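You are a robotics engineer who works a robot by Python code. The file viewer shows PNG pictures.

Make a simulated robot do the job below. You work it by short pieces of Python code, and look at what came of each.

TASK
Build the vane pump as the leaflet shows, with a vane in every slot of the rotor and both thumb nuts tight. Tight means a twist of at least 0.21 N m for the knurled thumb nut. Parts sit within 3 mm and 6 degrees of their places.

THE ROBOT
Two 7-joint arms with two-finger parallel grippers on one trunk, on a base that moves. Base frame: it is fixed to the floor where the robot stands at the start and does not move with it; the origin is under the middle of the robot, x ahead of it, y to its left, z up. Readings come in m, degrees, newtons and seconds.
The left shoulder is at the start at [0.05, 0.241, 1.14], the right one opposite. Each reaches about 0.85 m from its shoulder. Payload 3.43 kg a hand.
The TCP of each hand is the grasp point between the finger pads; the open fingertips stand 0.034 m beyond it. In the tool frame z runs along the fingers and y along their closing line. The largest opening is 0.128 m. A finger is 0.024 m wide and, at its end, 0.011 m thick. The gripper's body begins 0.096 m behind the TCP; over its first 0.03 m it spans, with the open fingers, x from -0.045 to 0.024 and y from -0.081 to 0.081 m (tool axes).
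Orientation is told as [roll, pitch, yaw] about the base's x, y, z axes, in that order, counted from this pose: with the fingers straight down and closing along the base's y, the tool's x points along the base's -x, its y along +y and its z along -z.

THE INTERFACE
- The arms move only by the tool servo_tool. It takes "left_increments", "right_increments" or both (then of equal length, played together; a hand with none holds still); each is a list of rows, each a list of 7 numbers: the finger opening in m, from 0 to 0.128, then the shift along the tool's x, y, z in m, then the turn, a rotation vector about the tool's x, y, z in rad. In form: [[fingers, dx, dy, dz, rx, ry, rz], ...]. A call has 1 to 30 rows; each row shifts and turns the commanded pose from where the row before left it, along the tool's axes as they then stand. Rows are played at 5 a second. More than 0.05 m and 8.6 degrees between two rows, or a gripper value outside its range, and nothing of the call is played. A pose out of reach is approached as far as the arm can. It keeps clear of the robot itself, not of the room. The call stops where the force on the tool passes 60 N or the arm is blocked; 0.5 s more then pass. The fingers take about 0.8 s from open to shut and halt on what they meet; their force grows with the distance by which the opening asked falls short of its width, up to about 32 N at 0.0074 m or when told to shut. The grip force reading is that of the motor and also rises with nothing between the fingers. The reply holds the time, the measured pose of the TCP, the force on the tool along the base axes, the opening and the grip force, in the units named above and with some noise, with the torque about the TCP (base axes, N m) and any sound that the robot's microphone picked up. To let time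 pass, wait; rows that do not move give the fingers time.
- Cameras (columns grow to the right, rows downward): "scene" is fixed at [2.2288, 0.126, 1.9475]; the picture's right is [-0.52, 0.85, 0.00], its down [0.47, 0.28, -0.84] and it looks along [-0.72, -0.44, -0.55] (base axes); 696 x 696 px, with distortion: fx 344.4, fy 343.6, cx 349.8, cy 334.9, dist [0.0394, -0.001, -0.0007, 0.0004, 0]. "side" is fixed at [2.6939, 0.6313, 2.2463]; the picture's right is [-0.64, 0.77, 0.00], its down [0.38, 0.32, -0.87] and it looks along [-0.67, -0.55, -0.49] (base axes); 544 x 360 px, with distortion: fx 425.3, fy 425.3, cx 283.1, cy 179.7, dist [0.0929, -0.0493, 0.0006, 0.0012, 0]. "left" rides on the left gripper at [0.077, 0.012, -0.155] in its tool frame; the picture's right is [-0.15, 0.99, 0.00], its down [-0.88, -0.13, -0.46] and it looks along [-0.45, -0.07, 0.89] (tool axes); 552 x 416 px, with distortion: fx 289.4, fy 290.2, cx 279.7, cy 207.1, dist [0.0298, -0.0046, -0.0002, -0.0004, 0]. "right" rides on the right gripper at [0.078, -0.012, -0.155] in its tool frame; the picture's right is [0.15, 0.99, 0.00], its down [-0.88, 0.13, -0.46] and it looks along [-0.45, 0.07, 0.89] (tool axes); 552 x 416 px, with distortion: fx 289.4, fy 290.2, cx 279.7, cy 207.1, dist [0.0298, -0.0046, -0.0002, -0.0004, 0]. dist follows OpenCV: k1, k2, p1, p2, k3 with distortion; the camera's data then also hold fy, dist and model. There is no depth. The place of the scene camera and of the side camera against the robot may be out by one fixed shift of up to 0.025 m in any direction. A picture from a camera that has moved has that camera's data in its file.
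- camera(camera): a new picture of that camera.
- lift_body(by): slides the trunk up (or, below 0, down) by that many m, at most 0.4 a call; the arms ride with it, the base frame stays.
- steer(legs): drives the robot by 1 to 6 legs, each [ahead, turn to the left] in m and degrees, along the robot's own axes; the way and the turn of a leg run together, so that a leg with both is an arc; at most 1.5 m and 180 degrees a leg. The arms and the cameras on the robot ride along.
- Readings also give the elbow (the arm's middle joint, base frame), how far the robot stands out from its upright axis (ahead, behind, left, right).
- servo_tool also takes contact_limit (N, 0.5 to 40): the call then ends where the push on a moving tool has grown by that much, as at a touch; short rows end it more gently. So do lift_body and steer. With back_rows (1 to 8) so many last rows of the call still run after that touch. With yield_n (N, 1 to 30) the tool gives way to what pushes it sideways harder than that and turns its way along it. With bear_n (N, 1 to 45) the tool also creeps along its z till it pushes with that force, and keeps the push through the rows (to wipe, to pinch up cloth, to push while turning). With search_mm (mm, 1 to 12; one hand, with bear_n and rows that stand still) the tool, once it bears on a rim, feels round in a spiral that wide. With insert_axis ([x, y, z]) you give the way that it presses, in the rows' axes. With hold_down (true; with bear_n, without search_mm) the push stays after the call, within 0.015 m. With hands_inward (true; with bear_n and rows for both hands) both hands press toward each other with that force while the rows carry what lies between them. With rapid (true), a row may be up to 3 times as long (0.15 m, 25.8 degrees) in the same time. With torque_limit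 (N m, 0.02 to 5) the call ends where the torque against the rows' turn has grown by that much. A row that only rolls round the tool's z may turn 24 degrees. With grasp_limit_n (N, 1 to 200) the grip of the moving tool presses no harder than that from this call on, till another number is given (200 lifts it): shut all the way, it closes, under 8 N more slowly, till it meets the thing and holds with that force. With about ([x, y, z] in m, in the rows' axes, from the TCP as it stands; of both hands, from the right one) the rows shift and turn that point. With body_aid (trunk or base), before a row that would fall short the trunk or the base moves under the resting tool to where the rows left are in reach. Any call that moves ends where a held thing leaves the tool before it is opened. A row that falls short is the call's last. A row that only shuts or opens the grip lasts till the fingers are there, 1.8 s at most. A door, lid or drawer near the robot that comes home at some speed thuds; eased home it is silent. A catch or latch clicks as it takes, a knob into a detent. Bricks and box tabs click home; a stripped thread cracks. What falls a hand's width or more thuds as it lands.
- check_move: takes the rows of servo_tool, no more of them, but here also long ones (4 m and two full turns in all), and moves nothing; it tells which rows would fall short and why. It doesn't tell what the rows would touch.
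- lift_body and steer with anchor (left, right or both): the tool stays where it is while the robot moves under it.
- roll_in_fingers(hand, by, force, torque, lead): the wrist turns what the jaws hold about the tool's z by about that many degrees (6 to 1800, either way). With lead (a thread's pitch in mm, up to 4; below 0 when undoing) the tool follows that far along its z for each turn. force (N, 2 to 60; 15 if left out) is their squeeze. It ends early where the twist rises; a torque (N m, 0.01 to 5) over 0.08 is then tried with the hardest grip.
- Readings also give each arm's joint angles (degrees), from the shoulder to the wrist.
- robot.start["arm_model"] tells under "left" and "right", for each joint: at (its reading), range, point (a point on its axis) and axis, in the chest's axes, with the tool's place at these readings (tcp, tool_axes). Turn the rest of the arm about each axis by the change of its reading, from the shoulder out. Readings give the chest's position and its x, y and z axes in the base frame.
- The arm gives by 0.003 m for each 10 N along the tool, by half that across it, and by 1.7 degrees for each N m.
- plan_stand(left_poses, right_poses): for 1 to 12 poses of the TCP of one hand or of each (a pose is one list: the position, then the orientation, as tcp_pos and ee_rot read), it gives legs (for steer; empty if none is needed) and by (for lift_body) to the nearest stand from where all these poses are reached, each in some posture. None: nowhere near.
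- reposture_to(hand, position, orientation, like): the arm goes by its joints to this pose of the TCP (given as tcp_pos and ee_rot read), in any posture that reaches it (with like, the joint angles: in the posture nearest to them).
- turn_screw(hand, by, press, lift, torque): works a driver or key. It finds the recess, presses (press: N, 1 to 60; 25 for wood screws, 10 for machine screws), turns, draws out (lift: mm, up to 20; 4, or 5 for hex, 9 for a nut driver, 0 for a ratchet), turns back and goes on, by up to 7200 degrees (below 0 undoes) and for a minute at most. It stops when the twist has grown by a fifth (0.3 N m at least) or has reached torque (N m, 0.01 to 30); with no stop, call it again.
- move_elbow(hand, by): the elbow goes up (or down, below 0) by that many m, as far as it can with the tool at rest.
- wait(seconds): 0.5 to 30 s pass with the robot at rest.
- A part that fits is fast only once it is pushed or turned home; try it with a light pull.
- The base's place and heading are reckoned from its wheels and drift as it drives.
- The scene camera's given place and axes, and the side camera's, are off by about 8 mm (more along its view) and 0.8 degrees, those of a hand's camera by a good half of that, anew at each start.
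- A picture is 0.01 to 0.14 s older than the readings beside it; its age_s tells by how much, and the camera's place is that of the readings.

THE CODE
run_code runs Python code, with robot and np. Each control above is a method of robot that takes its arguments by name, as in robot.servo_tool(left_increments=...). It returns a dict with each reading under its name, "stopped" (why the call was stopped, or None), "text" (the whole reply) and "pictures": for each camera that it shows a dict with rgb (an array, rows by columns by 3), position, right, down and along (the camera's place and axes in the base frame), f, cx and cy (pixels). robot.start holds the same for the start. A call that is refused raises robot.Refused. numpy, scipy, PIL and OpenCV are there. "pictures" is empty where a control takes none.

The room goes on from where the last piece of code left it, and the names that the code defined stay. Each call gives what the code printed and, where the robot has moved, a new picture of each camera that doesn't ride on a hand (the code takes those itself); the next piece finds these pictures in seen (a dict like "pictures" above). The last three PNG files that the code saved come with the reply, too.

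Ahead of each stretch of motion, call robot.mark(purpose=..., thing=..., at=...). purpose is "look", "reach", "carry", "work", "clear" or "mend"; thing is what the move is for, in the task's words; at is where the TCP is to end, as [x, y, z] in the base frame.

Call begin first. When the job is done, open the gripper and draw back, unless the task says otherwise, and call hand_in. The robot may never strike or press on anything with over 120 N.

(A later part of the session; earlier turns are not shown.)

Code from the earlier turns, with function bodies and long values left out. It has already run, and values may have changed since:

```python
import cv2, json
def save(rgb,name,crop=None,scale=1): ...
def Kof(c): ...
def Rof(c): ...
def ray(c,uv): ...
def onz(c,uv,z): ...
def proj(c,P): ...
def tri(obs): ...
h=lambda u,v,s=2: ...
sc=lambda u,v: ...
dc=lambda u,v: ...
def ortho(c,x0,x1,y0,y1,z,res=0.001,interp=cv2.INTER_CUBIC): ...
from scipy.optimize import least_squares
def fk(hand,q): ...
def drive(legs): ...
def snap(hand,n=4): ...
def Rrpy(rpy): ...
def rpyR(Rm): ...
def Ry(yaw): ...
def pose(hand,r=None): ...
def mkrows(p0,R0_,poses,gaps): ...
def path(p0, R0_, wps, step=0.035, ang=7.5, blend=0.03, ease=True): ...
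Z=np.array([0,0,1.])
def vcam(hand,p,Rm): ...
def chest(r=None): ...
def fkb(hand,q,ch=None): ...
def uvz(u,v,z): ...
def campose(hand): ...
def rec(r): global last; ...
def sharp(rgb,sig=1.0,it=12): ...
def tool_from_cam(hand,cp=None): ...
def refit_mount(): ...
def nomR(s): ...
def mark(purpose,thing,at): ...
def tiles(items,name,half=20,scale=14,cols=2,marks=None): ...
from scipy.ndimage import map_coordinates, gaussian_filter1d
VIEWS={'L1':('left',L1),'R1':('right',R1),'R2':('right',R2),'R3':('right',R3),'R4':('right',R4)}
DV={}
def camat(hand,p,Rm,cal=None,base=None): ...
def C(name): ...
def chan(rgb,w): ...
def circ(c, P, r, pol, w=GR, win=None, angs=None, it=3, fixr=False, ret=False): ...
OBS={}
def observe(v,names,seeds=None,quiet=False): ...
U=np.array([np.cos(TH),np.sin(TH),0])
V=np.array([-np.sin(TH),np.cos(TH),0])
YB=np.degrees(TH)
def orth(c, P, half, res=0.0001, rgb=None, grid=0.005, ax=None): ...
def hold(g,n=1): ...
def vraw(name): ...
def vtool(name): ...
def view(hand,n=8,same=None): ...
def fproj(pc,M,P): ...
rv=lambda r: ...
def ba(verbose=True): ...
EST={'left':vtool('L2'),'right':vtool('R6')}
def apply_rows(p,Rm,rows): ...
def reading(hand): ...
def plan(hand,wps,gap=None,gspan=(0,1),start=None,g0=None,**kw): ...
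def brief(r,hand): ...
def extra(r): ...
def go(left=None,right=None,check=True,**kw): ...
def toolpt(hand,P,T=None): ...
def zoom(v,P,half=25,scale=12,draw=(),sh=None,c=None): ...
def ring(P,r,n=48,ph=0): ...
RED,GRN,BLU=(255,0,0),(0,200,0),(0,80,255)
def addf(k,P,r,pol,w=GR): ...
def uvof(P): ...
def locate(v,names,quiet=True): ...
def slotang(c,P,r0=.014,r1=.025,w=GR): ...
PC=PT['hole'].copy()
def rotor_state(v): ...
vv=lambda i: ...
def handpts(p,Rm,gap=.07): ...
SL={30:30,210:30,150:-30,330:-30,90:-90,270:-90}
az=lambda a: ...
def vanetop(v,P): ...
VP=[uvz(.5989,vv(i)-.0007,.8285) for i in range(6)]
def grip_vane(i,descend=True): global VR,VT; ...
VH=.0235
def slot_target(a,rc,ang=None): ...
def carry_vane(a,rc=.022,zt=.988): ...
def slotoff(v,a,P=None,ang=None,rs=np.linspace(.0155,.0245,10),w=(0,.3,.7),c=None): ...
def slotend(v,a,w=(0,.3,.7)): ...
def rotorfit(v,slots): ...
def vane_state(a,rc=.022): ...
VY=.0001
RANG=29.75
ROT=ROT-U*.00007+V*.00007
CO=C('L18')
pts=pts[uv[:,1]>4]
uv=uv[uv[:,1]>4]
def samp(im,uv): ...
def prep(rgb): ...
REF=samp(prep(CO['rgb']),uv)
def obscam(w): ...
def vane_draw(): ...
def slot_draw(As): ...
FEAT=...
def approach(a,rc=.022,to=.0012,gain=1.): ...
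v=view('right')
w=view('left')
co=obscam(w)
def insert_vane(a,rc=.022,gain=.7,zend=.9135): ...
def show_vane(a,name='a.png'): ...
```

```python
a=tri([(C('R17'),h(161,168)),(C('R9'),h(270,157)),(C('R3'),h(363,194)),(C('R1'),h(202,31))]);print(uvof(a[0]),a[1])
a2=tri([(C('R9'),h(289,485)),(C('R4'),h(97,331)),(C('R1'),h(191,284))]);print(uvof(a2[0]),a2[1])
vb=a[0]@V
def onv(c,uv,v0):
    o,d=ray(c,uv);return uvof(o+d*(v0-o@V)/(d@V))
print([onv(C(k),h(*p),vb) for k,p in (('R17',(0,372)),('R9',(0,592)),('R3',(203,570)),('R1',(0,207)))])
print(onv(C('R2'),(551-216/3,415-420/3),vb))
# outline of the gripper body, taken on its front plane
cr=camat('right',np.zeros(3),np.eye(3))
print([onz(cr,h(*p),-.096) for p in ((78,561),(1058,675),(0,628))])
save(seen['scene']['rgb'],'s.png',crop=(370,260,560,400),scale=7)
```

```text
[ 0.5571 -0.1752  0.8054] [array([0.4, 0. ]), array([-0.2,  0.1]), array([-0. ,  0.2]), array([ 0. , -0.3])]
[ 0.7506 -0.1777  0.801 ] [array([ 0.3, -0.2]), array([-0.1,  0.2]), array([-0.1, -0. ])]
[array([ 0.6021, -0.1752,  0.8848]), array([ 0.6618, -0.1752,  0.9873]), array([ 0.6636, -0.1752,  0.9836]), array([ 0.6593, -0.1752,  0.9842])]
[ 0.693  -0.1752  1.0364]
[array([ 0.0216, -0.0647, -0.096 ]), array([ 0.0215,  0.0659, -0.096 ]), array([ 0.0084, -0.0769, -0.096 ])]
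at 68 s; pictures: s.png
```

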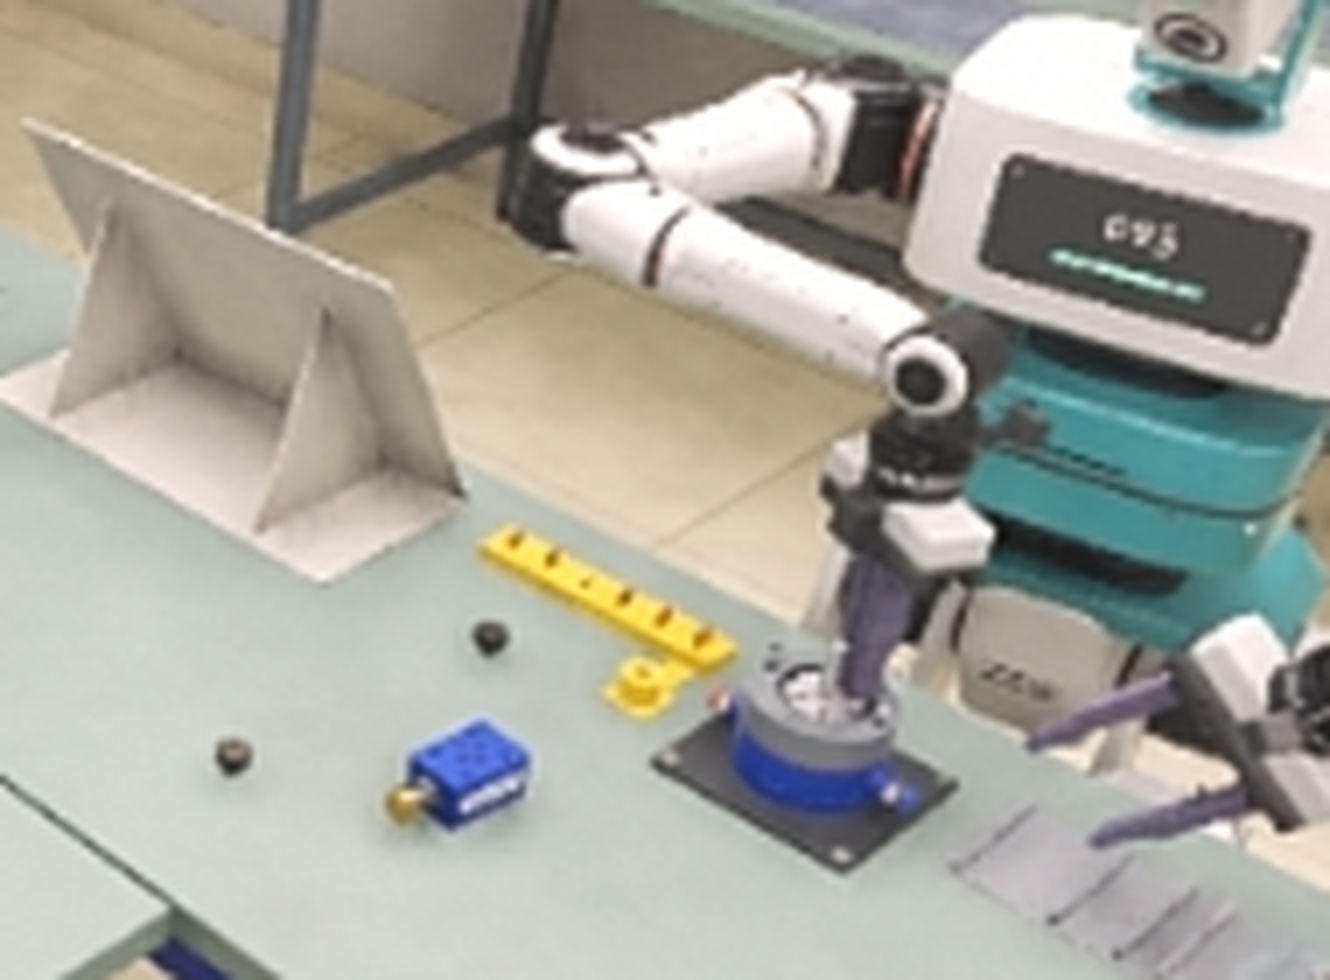

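```python
def next_vane(a,i,zt=.975):
    p0,R0_=EST['right'];pg=VP[i]+Z*.027
    mark("clear","vane",np.r_[p0[:2],zt]);go(right=hold(.016,2))
    mark("reach","vane",pg);top=np.r_[(p0+az(a)*.004)[:2],zt];m=top+(pg-top)*.5;m[2]=zt-.012
    go(right=plan('right',[(top,R0_),(m,Ry(YB+SL[a]*.4)),(pg+Z*.035,Ry(YB)),(pg+Z*.008,Ry(YB))],step=.028,blend=.016)+mkrows(pg+Z*.008,Ry(YB),[(pg+Z*.002,Ry(YB)),(pg,Ry(YB))],[.016]*2))
    w=view('left');co=obscam(w);save(np.rot90(zoom(w,ROT,48,10,draw=slot_draw([30,330]),c=co)),'l.png');print('  slots',[(k,slotoff(w,k,c=co)) for k in (30,330)])
next_vane(150,3);grip_vane(3,False)
```

```text
right t 68.3 stop None F [-0.3, 0.2, 0.6] T [-0.04, 0.03, 0.06] gap 0.0158 0.1 q [94, 21, -93, 103, -87, 88, -58] el [0.5806, -0.2735, 1.1616] chest 1.1407
   read [0.6886 0.0053 0.9135] [  0.1    0.03 -48.72] read-aim mm [-0.3 -0.1  0.1]
   > right joints allow a turn about the tool's z of: [230.0, -110.0]
right t 71.9 stop None F [-0.3, -0.4, 0.9] T [-0.02, -0.01, -0.02] gap 0.0158 0.0 q [84, 66, -95, 134, -98, 84, -102] el [0.4027, -0.4334, 1.1265] chest 1.1406
   read [ 0.5699 -0.1852  0.8546] [  0.09   0.32 -18.85] read-aim mm [ 0.1 -0.5 -0.9]
   > right joints allow a turn about the tool's z of: [270.0, -70.0]
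view L22 [0.7155 0.1739 0.8899] [ 40.     0.03 161.34]
  slots [(30, (np.float64(0.3), np.float64(3.4), np.float64(6.5))), (330, (np.float64(0.35), np.float64(3.7), np.float64(5.1)))]
view R23 [ 0.5699 -0.1852  0.8546] [  0.09   0.32 -18.85]
  located R23 [ 0.5698 -0.1854  0.8543] [  0.08   0.31 -18.84] vs est mm [-0.  -0.7 -1.2] rms 0.03
  vane [0.     0.0003 0.    ] (np.float64(2.8), np.float64(15.5)) in tool [-0.      0.0009  0.0258]
right t 72.7 stop None F [-0.2, 0.4, -0.6] T [0.02, 0.0, -0.01] gap 0.0029 31.8 q [84, 66, -95, 134, -98, 84, -102] el [0.4027, -0.4334, 1.1265] chest 1.1406
   read [ 0.5699 -0.1851  0.8545] [  0.11   0.32 -18.86] read-aim mm [-0.1 -0.4  0.2]
   > right joints allow a turn about the tool's z of: [270.0, -70.0]
view R24 [ 0.5699 -0.1851  0.8545] [  0.11   0.32 -18.86]
  located R24 [ 0.5696 -0.1854  0.8543] [  0.11   0.33 -18.86] vs est mm [-0.4 -0.7 -0.1] rms 0.01
  VT [-0.0002  0.001   0.0258]
at 73 s; pictures: scene, side, l.png, a.png
```

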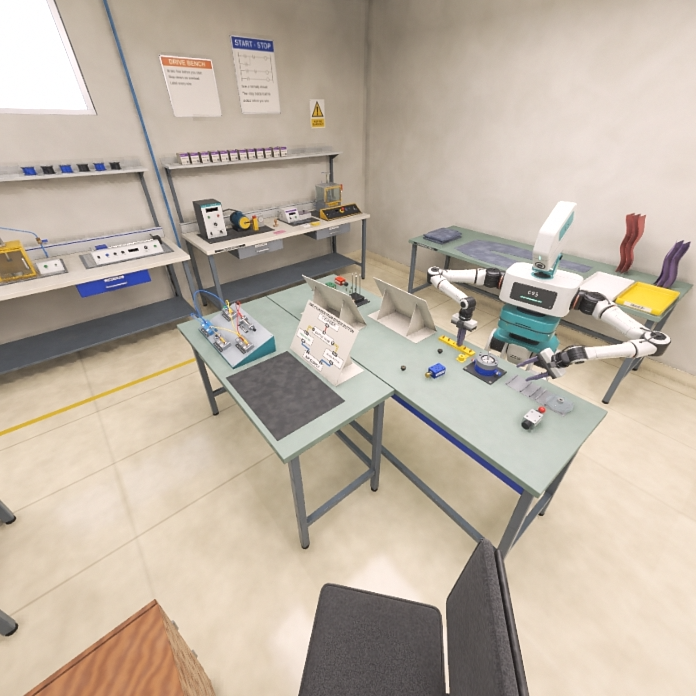

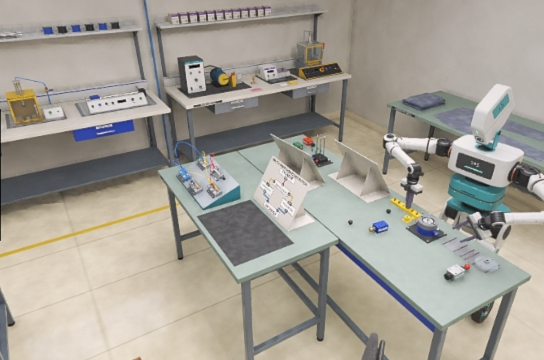

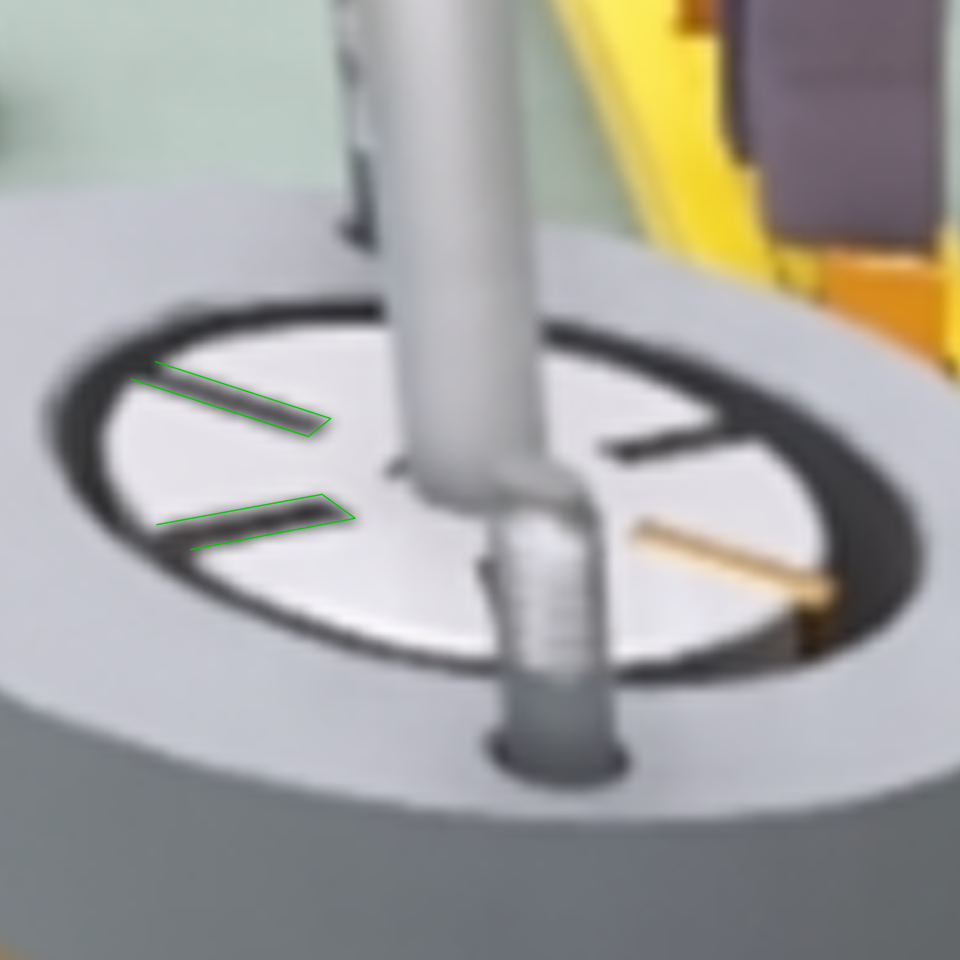

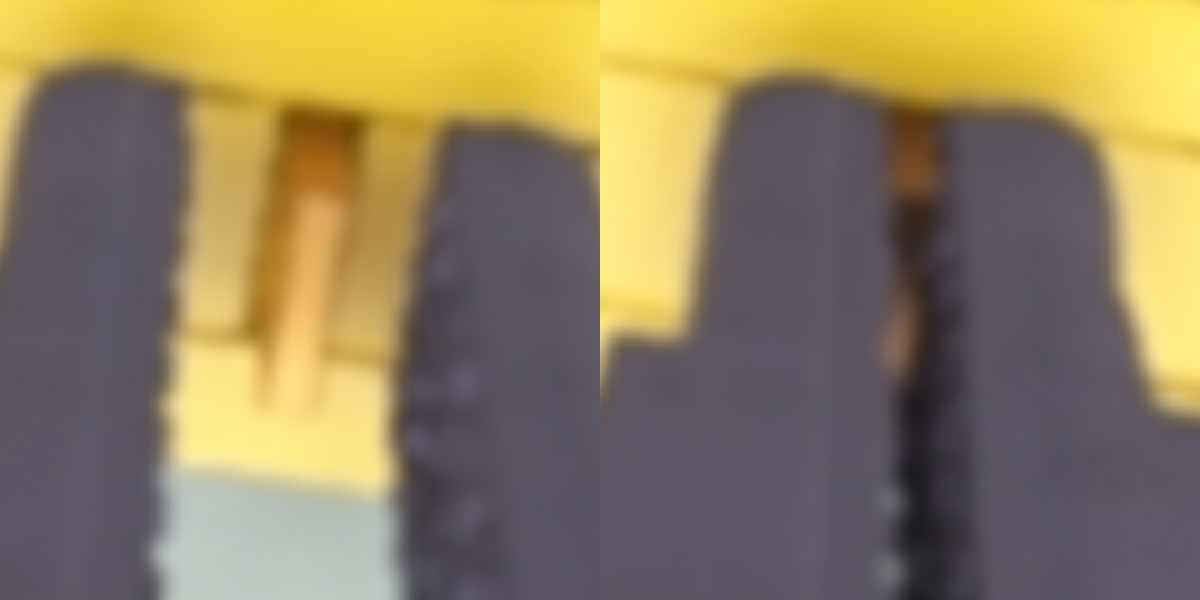

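```python
VT[1]=VY;RANG=30.1
def look_vane(a,v,w,side=None):
    locate(v,FEAT[SL[a]]);vane_state(a);co=obscam(w)
    for k in side or []: print('  slot',k,slotoff(v,k,rs=np.linspace(.021,.025,5),w=(0,0,1)))
    save(np.hstack([np.rot90(zoom(w,ROT+az(a)*.015+Z*.003,30,13,draw=vane_draw()+slot_draw([30,150,210,330]),c=co)),zoom(v,ROT+az(a)*.005,48.75,8,draw=vane_draw()+slot_draw(list(SL)),sh=(.9,15))]),'a.png')
v,w=carry_vane(210,rc=.0217,zt=.975);look_vane(210,v,w,[150,270]);save(VIEWS[v][1]['rgb'],'r.png',scale=2)
```

```text
right t 76.3 stop None F [-0.3, 0.2, 0.5] T [-0.02, 0.02, 0.01] gap 0.0028 31.4 q [94, 25, -90, 106, -86, 91, -119] el [0.5695, -0.294, 1.1579] chest 1.1406
   read [ 0.6815 -0.0132  0.9308] [-0.03 -0.17 11.07] read-aim mm [-0.5  1.9 -0.2]
   > right joints allow a turn about the tool's z of: [290.0, -50.0]
view R25 [ 0.6815 -0.0132  0.9308] [-0.03 -0.17 11.07]
view L23 [0.7154 0.1739 0.8899] [ 40.     0.02 161.34]
dropped ['studL']
  located R25 [ 0.682  -0.0137  0.9312] [-0.08 -0.18 11.04] vs est mm [-0.   1.4  0.2] rms 0.05
  vane bottom: radial 21.20 lateral -1.27 height 4.22  yaw err -0.19 [-0.08 -0.18]
  slot 150 (np.float64(-0.35), np.float64(4.3), np.float64(0.4))
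  slot 270 (np.float64(0.0), np.float64(3.8), np.float64(9.5))
at 76 s; pictures: scene, side, a.png, r.png
```

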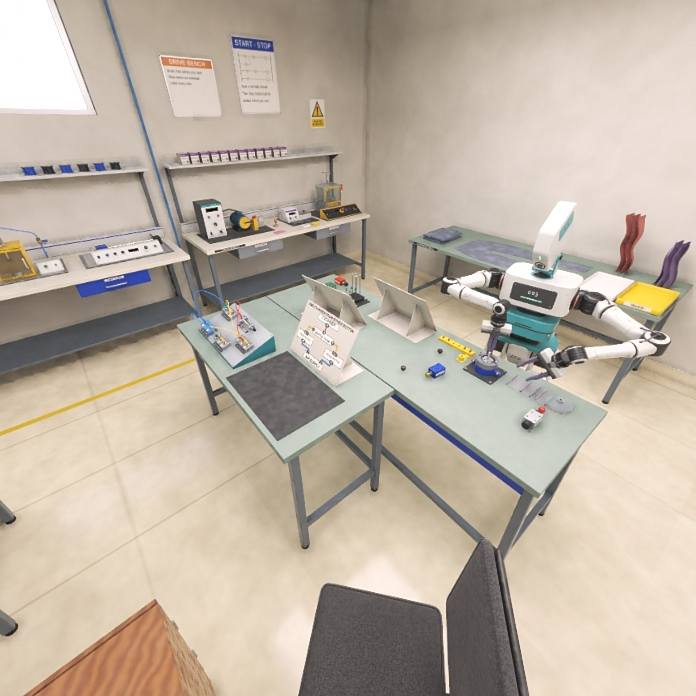

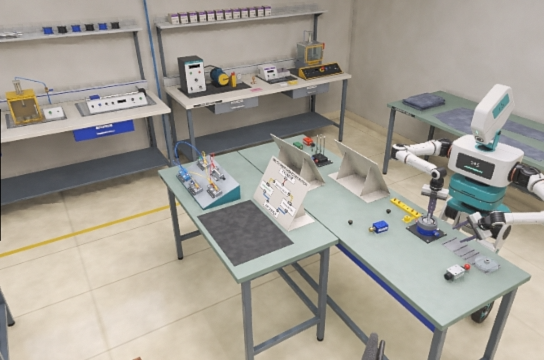

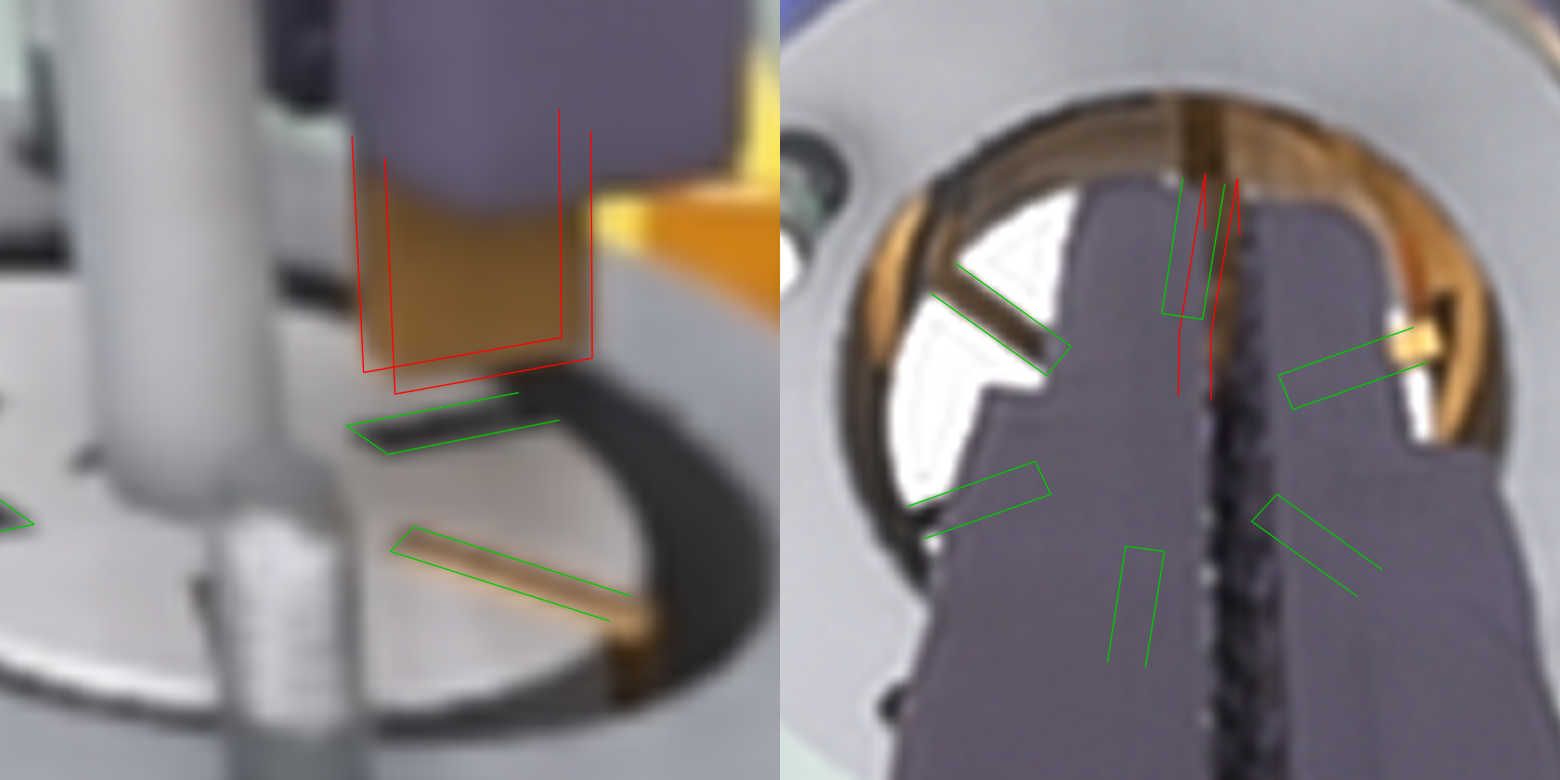

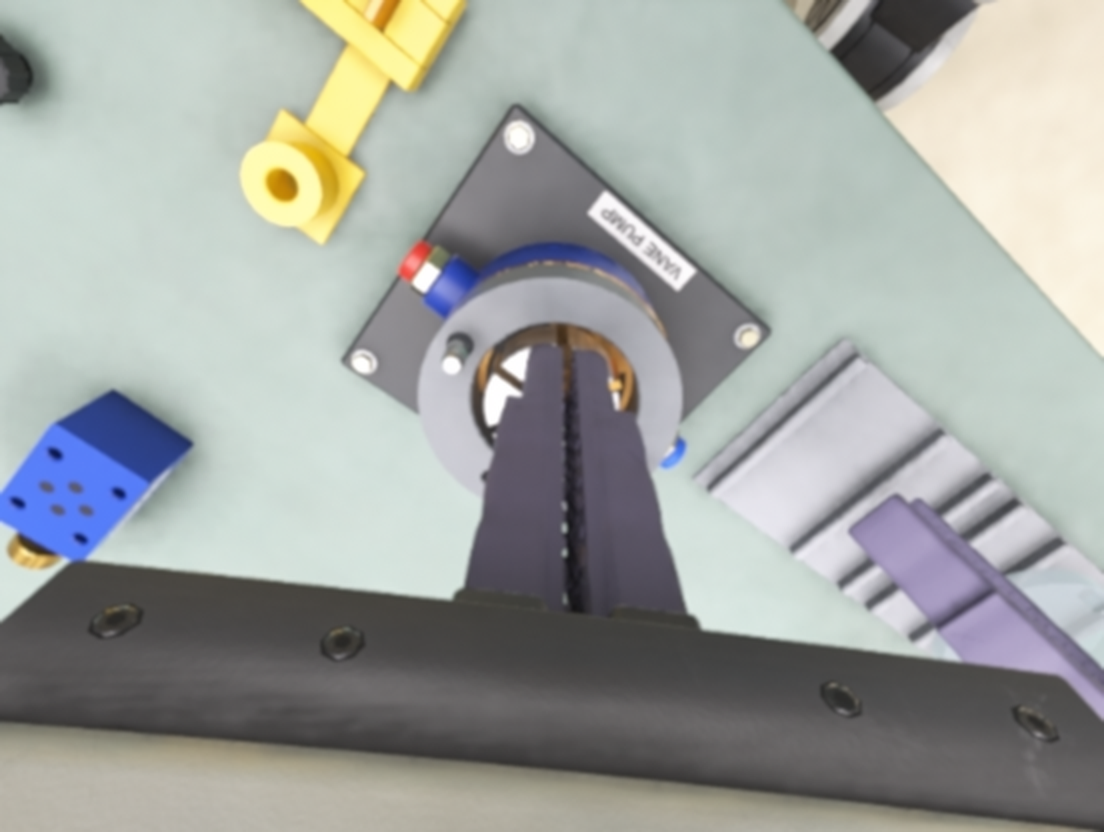

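```python
FEAT[30]=['s1','s2','s4','holder','studR','t1','t2']
def errs(a,rc):
    B,S,Rt=vane_state(a,rc);a2=a+RANG-30;return (B-S)@az(a2)*1e3,(B-S)@az(a2+90)*1e3
def place(a,rc,rtol=.6,g1=.85):
    r=approach(a,rc,to=.0005,gain=g1)
    v=view('right');locate(v,FEAT[SL[a]]);er,el=errs(a,rc)
    if not r['stopped'] and abs(el)<.65 and abs(er)<rtol: insert_vane(a,rc)
    else: print('NOT INSERTED')
    return show_vane(a)
place(210,.0219)
```

```text
vane bottom: radial 21.20 lateral -1.27 height 4.22  yaw err -0.19 [-0.08 -0.18]
right t 77.2 stop None F [0.1, 0.9, -0.1] T [0.01, 0.0, 0.0] gap 0.0028 32.4 q [93, 25, -90, 106, -87, 91, -119] el [0.5712, -0.2965, 1.1555] chest 1.1406
   read [ 0.681  -0.0151  0.927 ] [-0.05 -0.12 11.07] read-aim mm [-0.6 -0.2 -0.5]
   > right joints allow a turn about the tool's z of: [290.0, -50.0]
view R26 [ 0.681  -0.0151  0.927 ] [-0.05 -0.12 11.07]
  located R26 [ 0.6814 -0.0154  0.9268] [-0.07 -0.11 11.05] vs est mm [-0.2 -0.5 -0.6] rms 0.04
  vane bottom: radial 22.19 lateral 0.26 height -0.14  yaw err -0.18 [-0.07 -0.11]
  vane bottom: radial 22.19 lateral 0.26 height -0.14  yaw err -0.18 [-0.07 -0.11]
right t 79.1 stop None F [0.0, 0.3, -0.1] T [-0.01, 0.01, -0.02] gap 0.0028 31.6 q [92, 25, -91, 106, -88, 90, -119] el [0.5704, -0.2938, 1.1549] chest 1.1406
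   read [ 0.6817 -0.0146  0.9138] [-0.01 -0.22 11.06] read-aim mm [0.2 0.6 0.3]
   > right joints allow a turn about the tool's z of: [290.0, -50.0]
view R27 [ 0.6817 -0.0146  0.9138] [-0.01 -0.22 11.06]
view L24 [0.7154 0.1738 0.8899] [ 40.     0.03 161.34]
  located R27 [ 0.6818 -0.0149  0.9142] [-0.06 -0.2  11.03] vs est mm [0.3 0.3 0.7] rms 0.04
  vane bottom: radial 21.54 lateral -0.18 height -12.79  yaw err -0.20 [-0.06 -0.2 ]
at 79 s; pictures: scene, side, a.png
```

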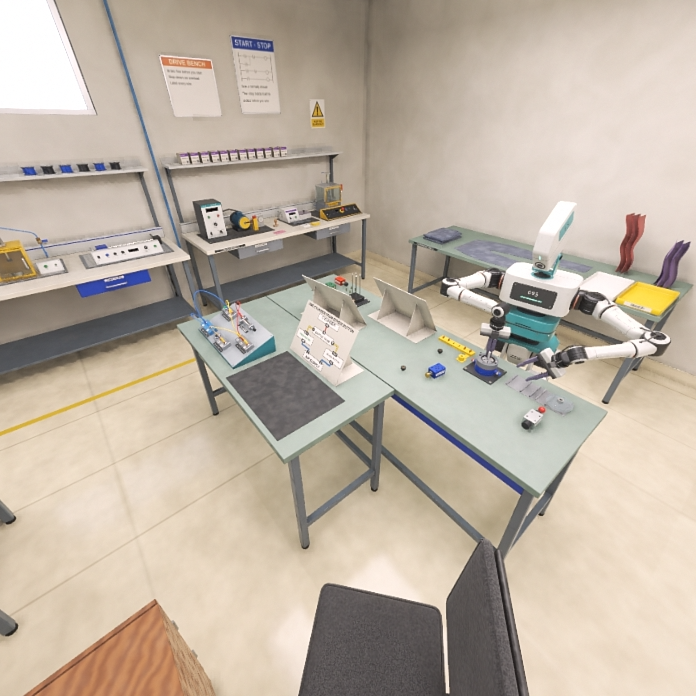

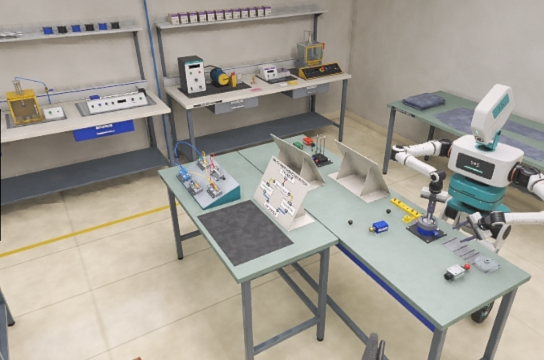

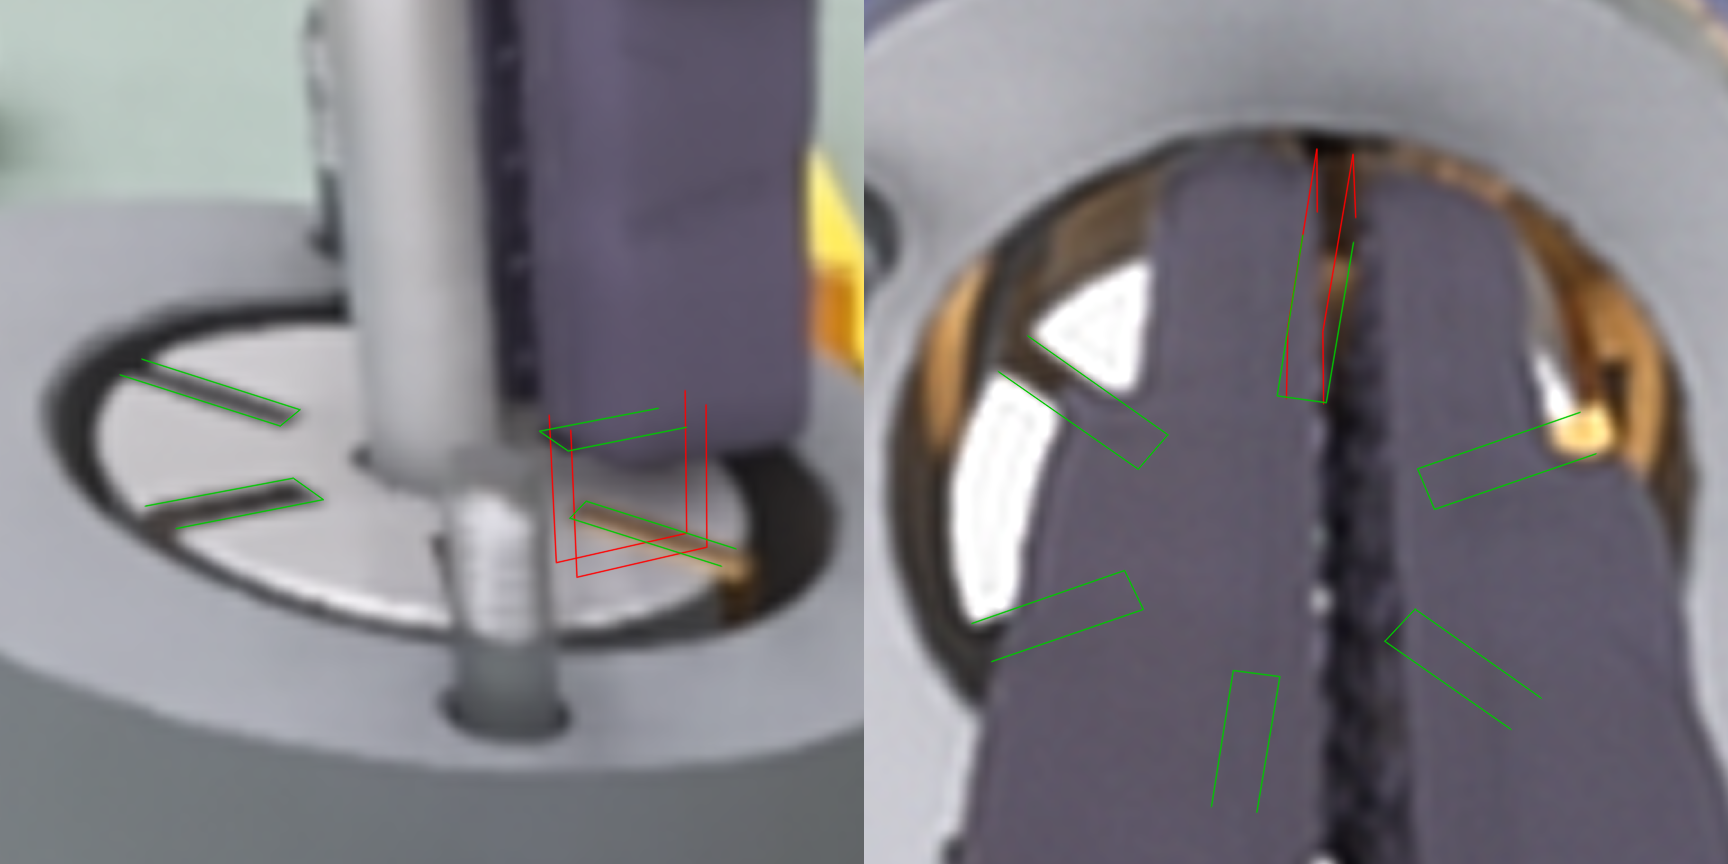

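```python
def grip_vane(i):
    global VT,VR
    fs=['s1','holder'] if i>0 else ['holder']
    v=view('right');locate(v,fs);Q=vanetop(v,VP[i]);off=toolpt('right',Q[0]);print('  vane',uvof(Q[0]-VP[i]),Q[1:],'in tool',off)
    assert abs(off[1])<.003 and abs(off[0])<.003 and .023<off[2]<.029
    dy=off[1]*.8 if abs(off[1])>.001 else 0
    r=go(right=[[0,0,dy,0,0,0,0]]+(hold(0,3) if dy else []))
    v2=view('right');locate(v2,fs);VT=toolpt('right',Q[0]);VR=EST['right'][1].T@np.c_[U,V,Z];print('  VT',VT);VT[1]=VY
    assert .002<r['right_finger_gap']<.004
next_vane(210,4);grip_vane(4)
v,w=carry_vane(30,rc=.0217);look_vane(30,v,w,[270,330]);save(VIEWS[v][1]['rgb'],'r.png',scale=2)
```

```text
right t 80.0 stop None F [-0.2, -0.5, 0.1] T [0.03, 0.01, -0.01] gap 0.0161 0.1 q [92, 25, -91, 106, -88, 90, -119] el [0.5704, -0.2938, 1.1549] chest 1.1406
   read [ 0.6817 -0.0146  0.9136] [-0.01 -0.21 11.06] read-aim mm [-0.1  0.3 -0.5]
   > right joints allow a turn about the tool's z of: [290.0, -50.0]
right t 83.2 stop None F [-0.5, 0.1, 0.2] T [0.02, -0.03, 0.0] gap 0.0161 0.1 q [86, 58, -97, 132, -98, 84, -96] el [0.4427, -0.4117, 1.1246] chest 1.1402
   read [ 0.5803 -0.1507  0.8564] [ -0.06   0.26 -18.45] read-aim mm [-1.2 -0.   0.9]
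   > right joints allow a turn about the tool's z of: [270.0, -70.0]
view L25 [0.7154 0.1739 0.89  ] [ 40.     0.03 161.34]
  slots [(30, (np.float64(0.2), np.float64(3.4), np.float64(6.3))), (330, (np.float64(0.25), np.float64(3.7), np.float64(5.0)))]
view R28 [ 0.5803 -0.1507  0.8564] [ -0.06   0.26 -18.45]
dropped ['holder']
  located R28 [ 0.5807 -0.151   0.8565] [ -0.06   0.25 -18.46] vs est mm [-0.7 -0.4  1. ] rms 0.02
  vane [ 0.0001 -0.0002  0.    ] (np.float64(2.8), np.float64(15.5)) in tool [-0.0008  0.0004  0.028 ]
right t 84.0 stop None F [-1.0, 0.2, 0.1] T [0.0, -0.03, 0.0] gap 0.003 31.7 q [86, 58, -97, 132, -98, 84, -96] el [0.4427, -0.4117, 1.1246] chest 1.1402
   read [ 0.5802 -0.1509  0.8563] [ -0.06   0.26 -18.45] read-aim mm [-0.5  0.1 -0.2]
   > right joints allow a turn about the tool's z of: [270.0, -70.0]
view R29 [ 0.5802 -0.1509  0.8563] [ -0.06   0.26 -18.45]
  located R29 [ 0.5802 -0.1518  0.8575] [ -0.06   0.25 -18.46] vs est mm [-0.5 -0.7  1. ] rms 0.07
  VT [-0.0011  0.0013  0.029 ]
right t 87.6 stop None F [-0.2, -0.3, 0.3] T [0.0, -0.01, 0.0] gap 0.0026 31.8 q [94, 20, -89, 94, -87, 92, -125] el [0.583, -0.2715, 1.1586] chest 1.1402
   read [ 0.7254 -0.0061  0.9328] [ 0.   -0.16 10.93] read-aim mm [ 1.7  0.7 -1.4]
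   > right joints allow a turn about the tool's z of: [300.0, -40.0]
view R30 [ 0.7254 -0.0061  0.9328] [ 0.   -0.16 10.93]
view L26 [0.7155 0.1739 0.8899] [ 40.     0.02 161.35]
  located R30 [ 0.7259 -0.0063  0.9325] [-0.01 -0.17 10.95] vs est mm [ 2.2  0.5 -1.7] rms 0.09
  vane bottom: radial 24.27 lateral 0.07 height 2.35  yaw err -0.28 [-0.01 -0.17]
  slot 270 (np.float64(-0.15), np.float64(3.9), np.float64(9.9))
  slot 330 (np.float64(-0.2), np.float64(3.6), np.float64(10.1))
at 88 s; pictures: scene, side, l.png, a.png, r.png
```

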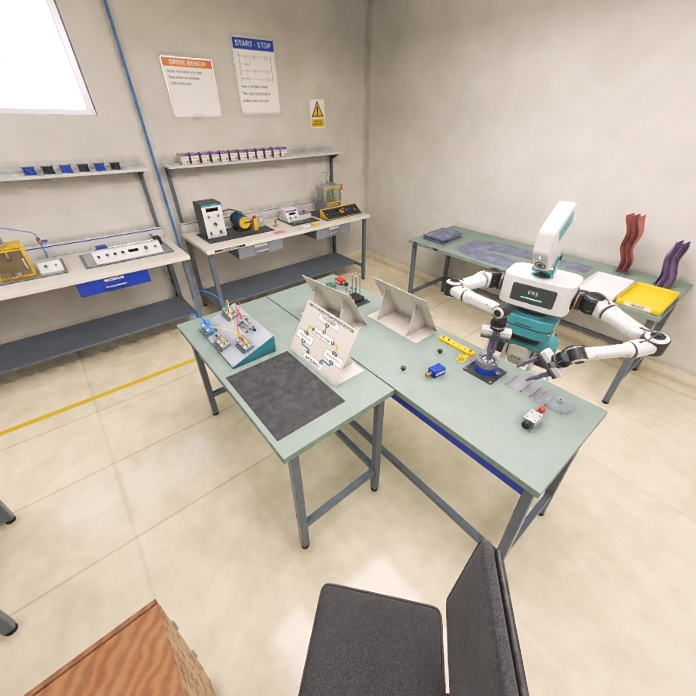

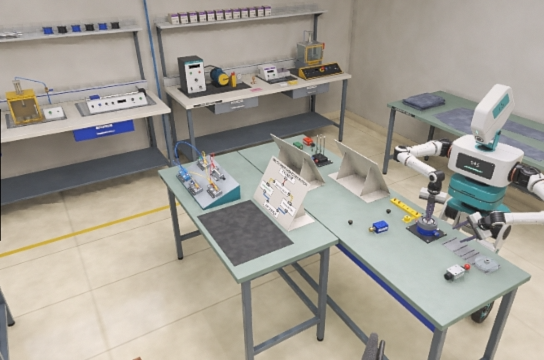

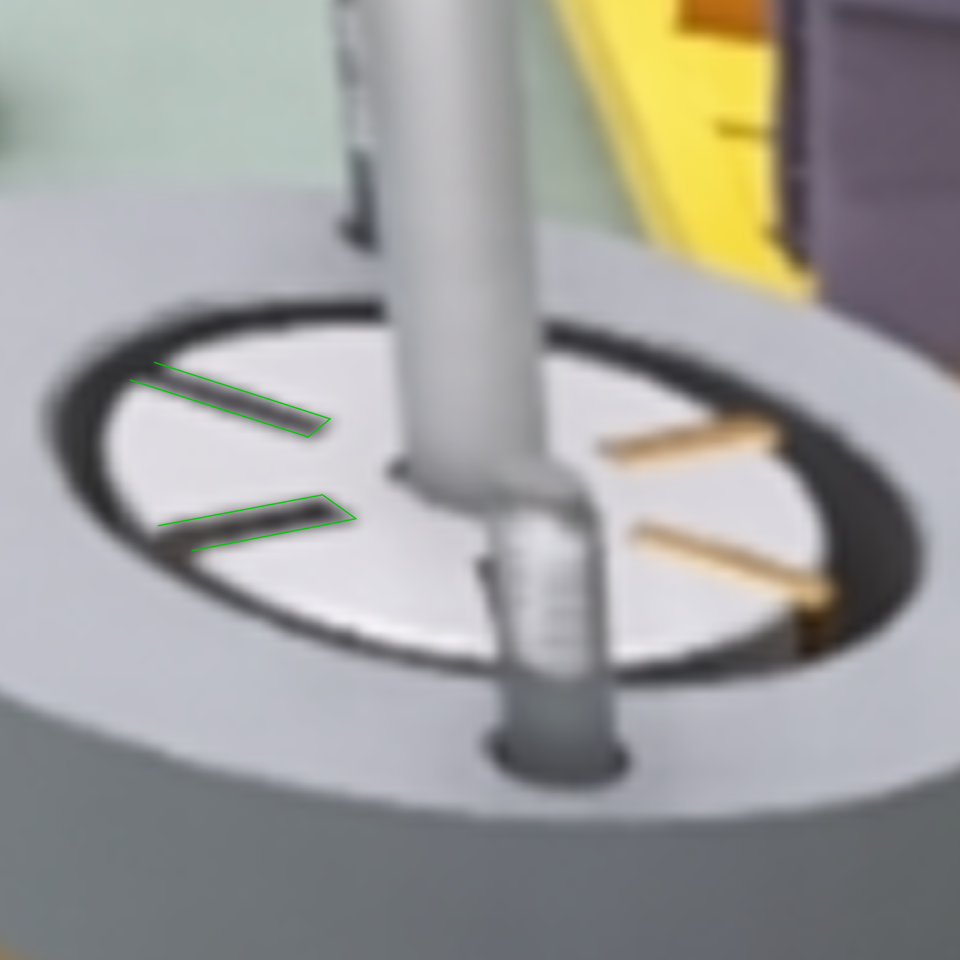

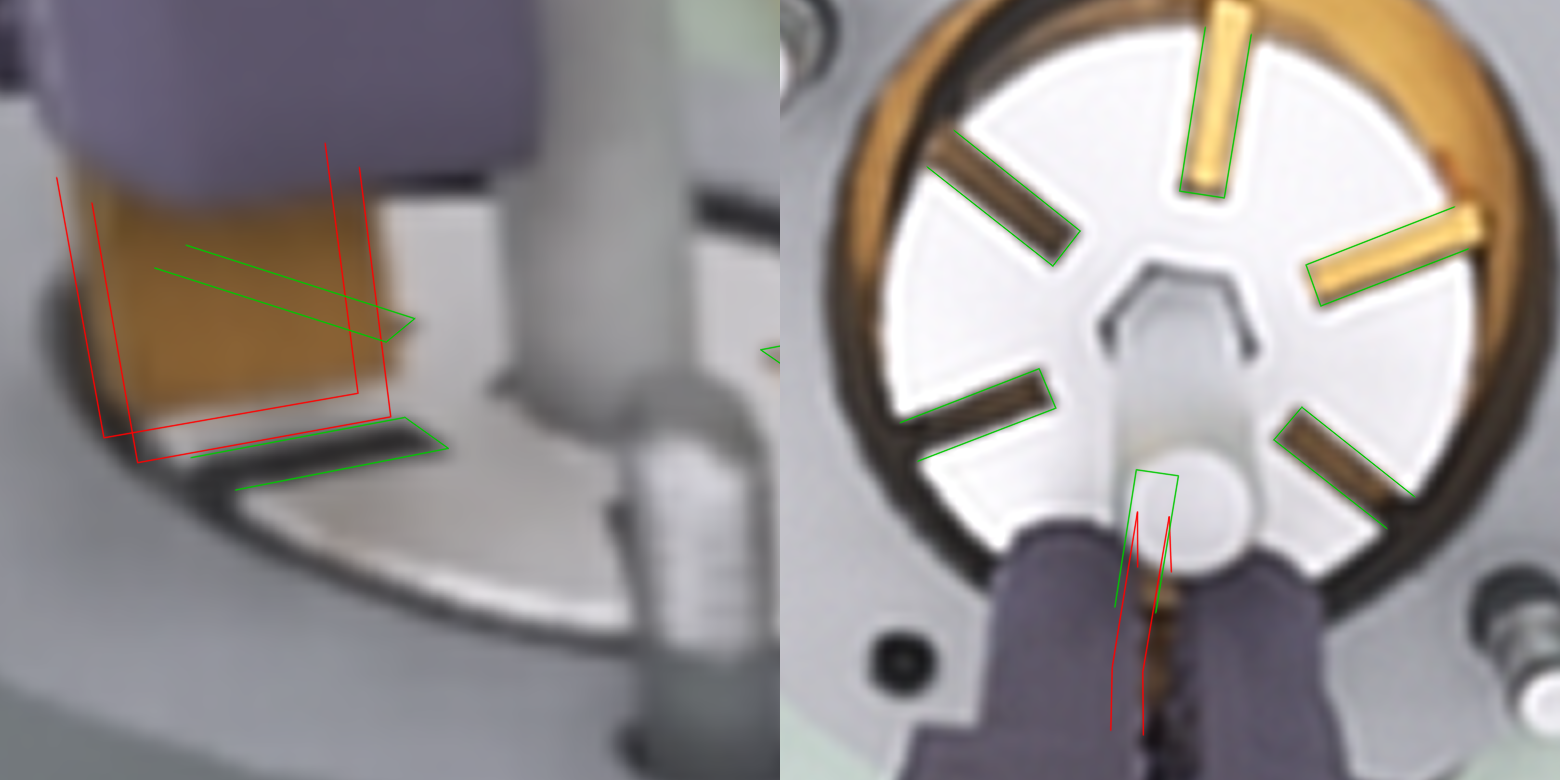

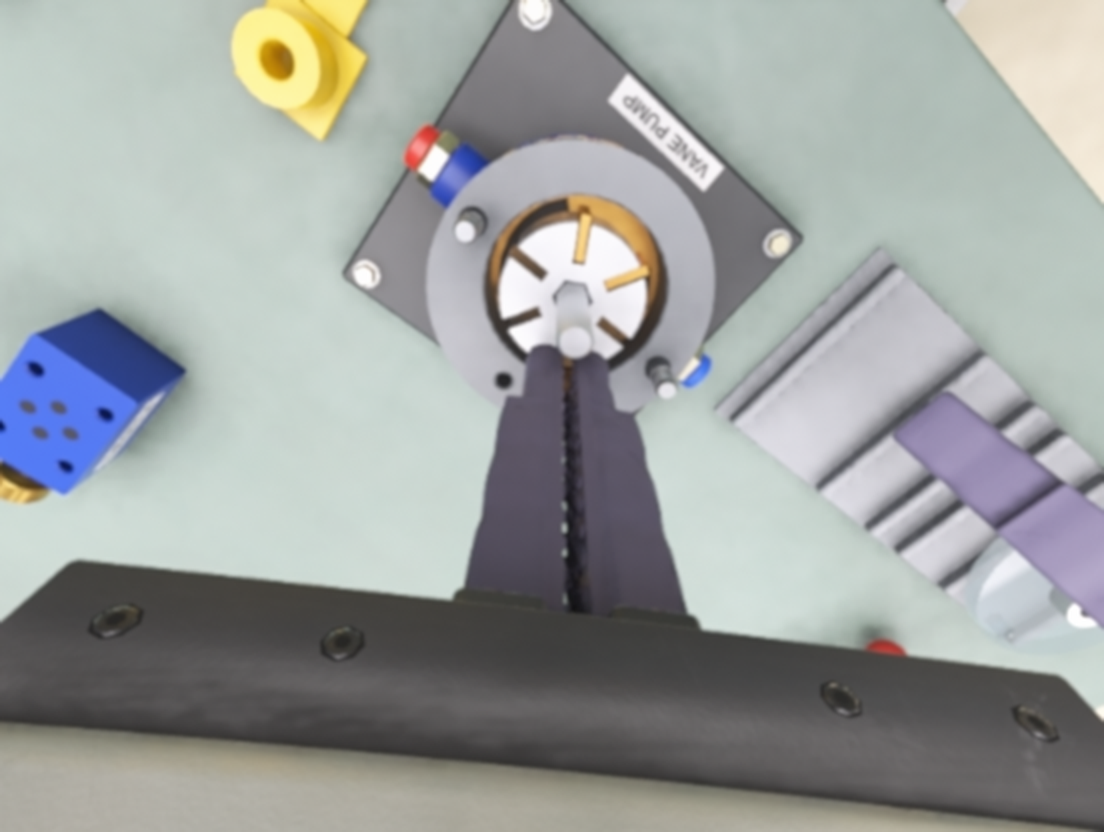

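```python
for k in [('R29','holder'),('R29','s1')]: OBS.pop(k,None)
def vane_in_tool(w,name='b.png'):
    co=obscam(w);p,Rm=EST['right'];im=orth(co,p+Rm@[0,VY,.044],.015,.00005,ax=(-Rm[:,2],Rm[:,0]),grid=0).astype(float)
    Lu=im.mean(2);ch=(im[...,0]-im[...,2])/(im.sum(2)/3+30)
    for z in (.043,.0455,.0475):
        j=int(300+(z-.044)/.00005);o=[]
        for I in (ch,Lu):
            g_=gaussian_filter1d(I[j-15:j+15].mean(0),5,order=1)
            if I is Lu: a=70+abs(g_[70:170]).argmax();b=430+abs(g_[430:530]).argmax()
            else: a=70+g_[70:170].argmax();b=430+g_[430:530].argmin()
            o.append('%.2f %.2f mid %.2f'%((a-300)/20,(b-300)/20,(a+b-600)/40))
        print('  z',z,o)
    g_=gaussian_filter1d(ch[:,220:380].mean(1),5,order=1);print('  bottom',44+(g_[360:500].argmin()+60)/20,'VT',VT,'tilt',-VR[0,2]*VH)
    save(orth(co,p+Rm@[0,VY,.044],.015,.00004,ax=(-Rm[:,2],Rm[:,0]),grid=.002),name)
vane_in_tool(w);print(rotorfit(v,[90,270,330]),[slotoff(v,k) for k in (90,270,330)],[slotend(v,k) for k in (90,270,330)])
Q=circ(C(v),np.r_[(PC-U*.003)[:2],.878],.033,-1,(0,0,1),win=.002);print(uvof(Q[0]-ROT),Q[1:])
```

```text
z 0.043 ['-9.80 8.25 mid -0.78', '-11.50 8.60 mid -1.45']
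  z 0.0455 ['-10.30 8.15 mid -1.07', '-9.60 8.80 mid -0.40']
  z 0.0475 ['-10.10 8.60 mid -0.75', '-11.50 9.35 mid -1.07']
  bottom 50.8 VT [-0.0011  0.0001  0.029 ] tilt -0.00010255400535986904
(array([ 0.08, -0.07, -0.5 ]), array([ 0., -0.,  0.])) [(np.float64(-0.25), np.float64(3.9), np.float64(8.3)), (np.float64(-0.1), np.float64(3.8), np.float64(9.7)), (np.float64(-0.2), np.float64(3.6), np.float64(9.9))] [np.float64(12.9), np.float64(13.0), np.float64(13.1)]
[-0.0027 -0.0009  0.0003] (np.float64(0.03332543228251222), np.float64(0.1429345780580779))
at 88 s; pictures: b.png
```

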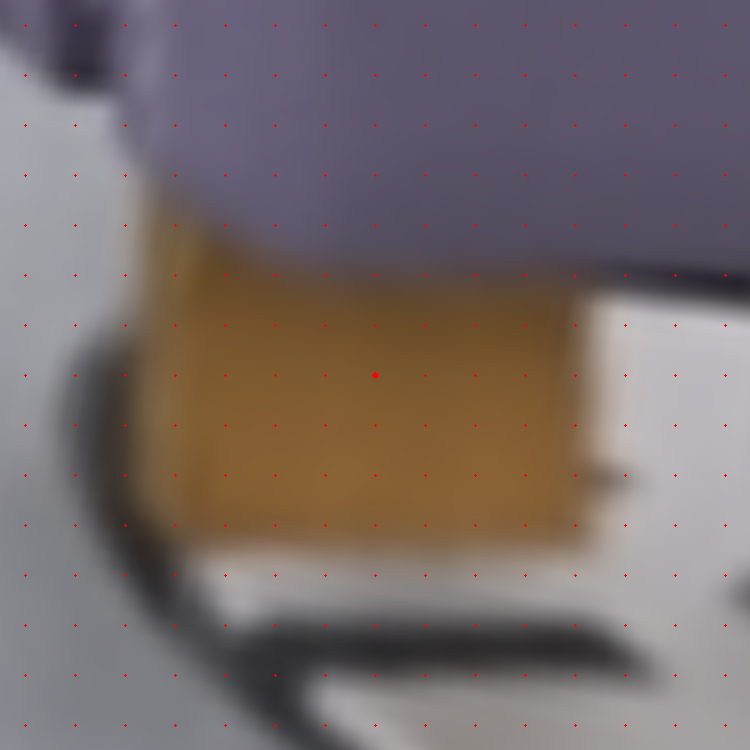

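```python
VT=np.array([-.0004,VY,.0273]);RANG=29.7
place(30,.0217,rtol=.45,g1=.9)
```

```text
vane bottom: radial 23.55 lateral 0.23 height 4.04  yaw err 0.12 [-0.01 -0.17]
right t 88.5 stop None F [0.2, 0.2, -0.6] T [-0.01, -0.02, 0.01] gap 0.0026 31.7 q [93, 20, -90, 95, -87, 91, -125] el [0.5819, -0.2707, 1.1577] chest 1.1402
   read [ 0.723  -0.0065  0.9286] [ 0.   -0.12 10.92] read-aim mm [-1.3  0.3 -0.4]
   > right joints allow a turn about the tool's z of: [300.0, -40.0]
view R31 [ 0.723  -0.0065  0.9286] [ 0.   -0.12 10.92]
  located R31 [ 0.7239 -0.0066  0.9285] [-0.04 -0.15 10.94] vs est mm [-0.4  0.2 -0.5] rms 0.08
  vane bottom: radial 21.49 lateral 0.26 height -0.01  yaw err 0.11 [-0.04 -0.15]
  vane bottom: radial 21.49 lateral 0.26 height -0.01  yaw err 0.11 [-0.04 -0.15]
right t 90.2 stop None F [-0.1, 0.1, -0.3] T [-0.04, 0.03, 0.0] gap 0.0026 32.0 q [92, 20, -90, 95, -88, 90, -125] el [0.585, -0.27, 1.151] chest 1.1402
   read [ 0.724  -0.0065  0.9141] [-0.02 -0.22 10.92] read-aim mm [-0.1  0.2  0.6]
   > right joints allow a turn about the tool's z of: [300.0, -40.0]
view R32 [ 0.724  -0.0065  0.9141] [-0.02 -0.22 10.92]
view L27 [0.7154 0.1738 0.8899] [ 40.     0.03 161.34]
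  located R32 [ 0.7249 -0.0072  0.9142] [-0.01 -0.2  10.92] vs est mm [ 0.8 -0.4  0.7] rms 0.10
  vane bottom: radial 22.41 lateral -0.44 height -14.25  yaw err 0.09 [-0.01 -0.2 ]
at 90 s; pictures: scene, side, a.png
```

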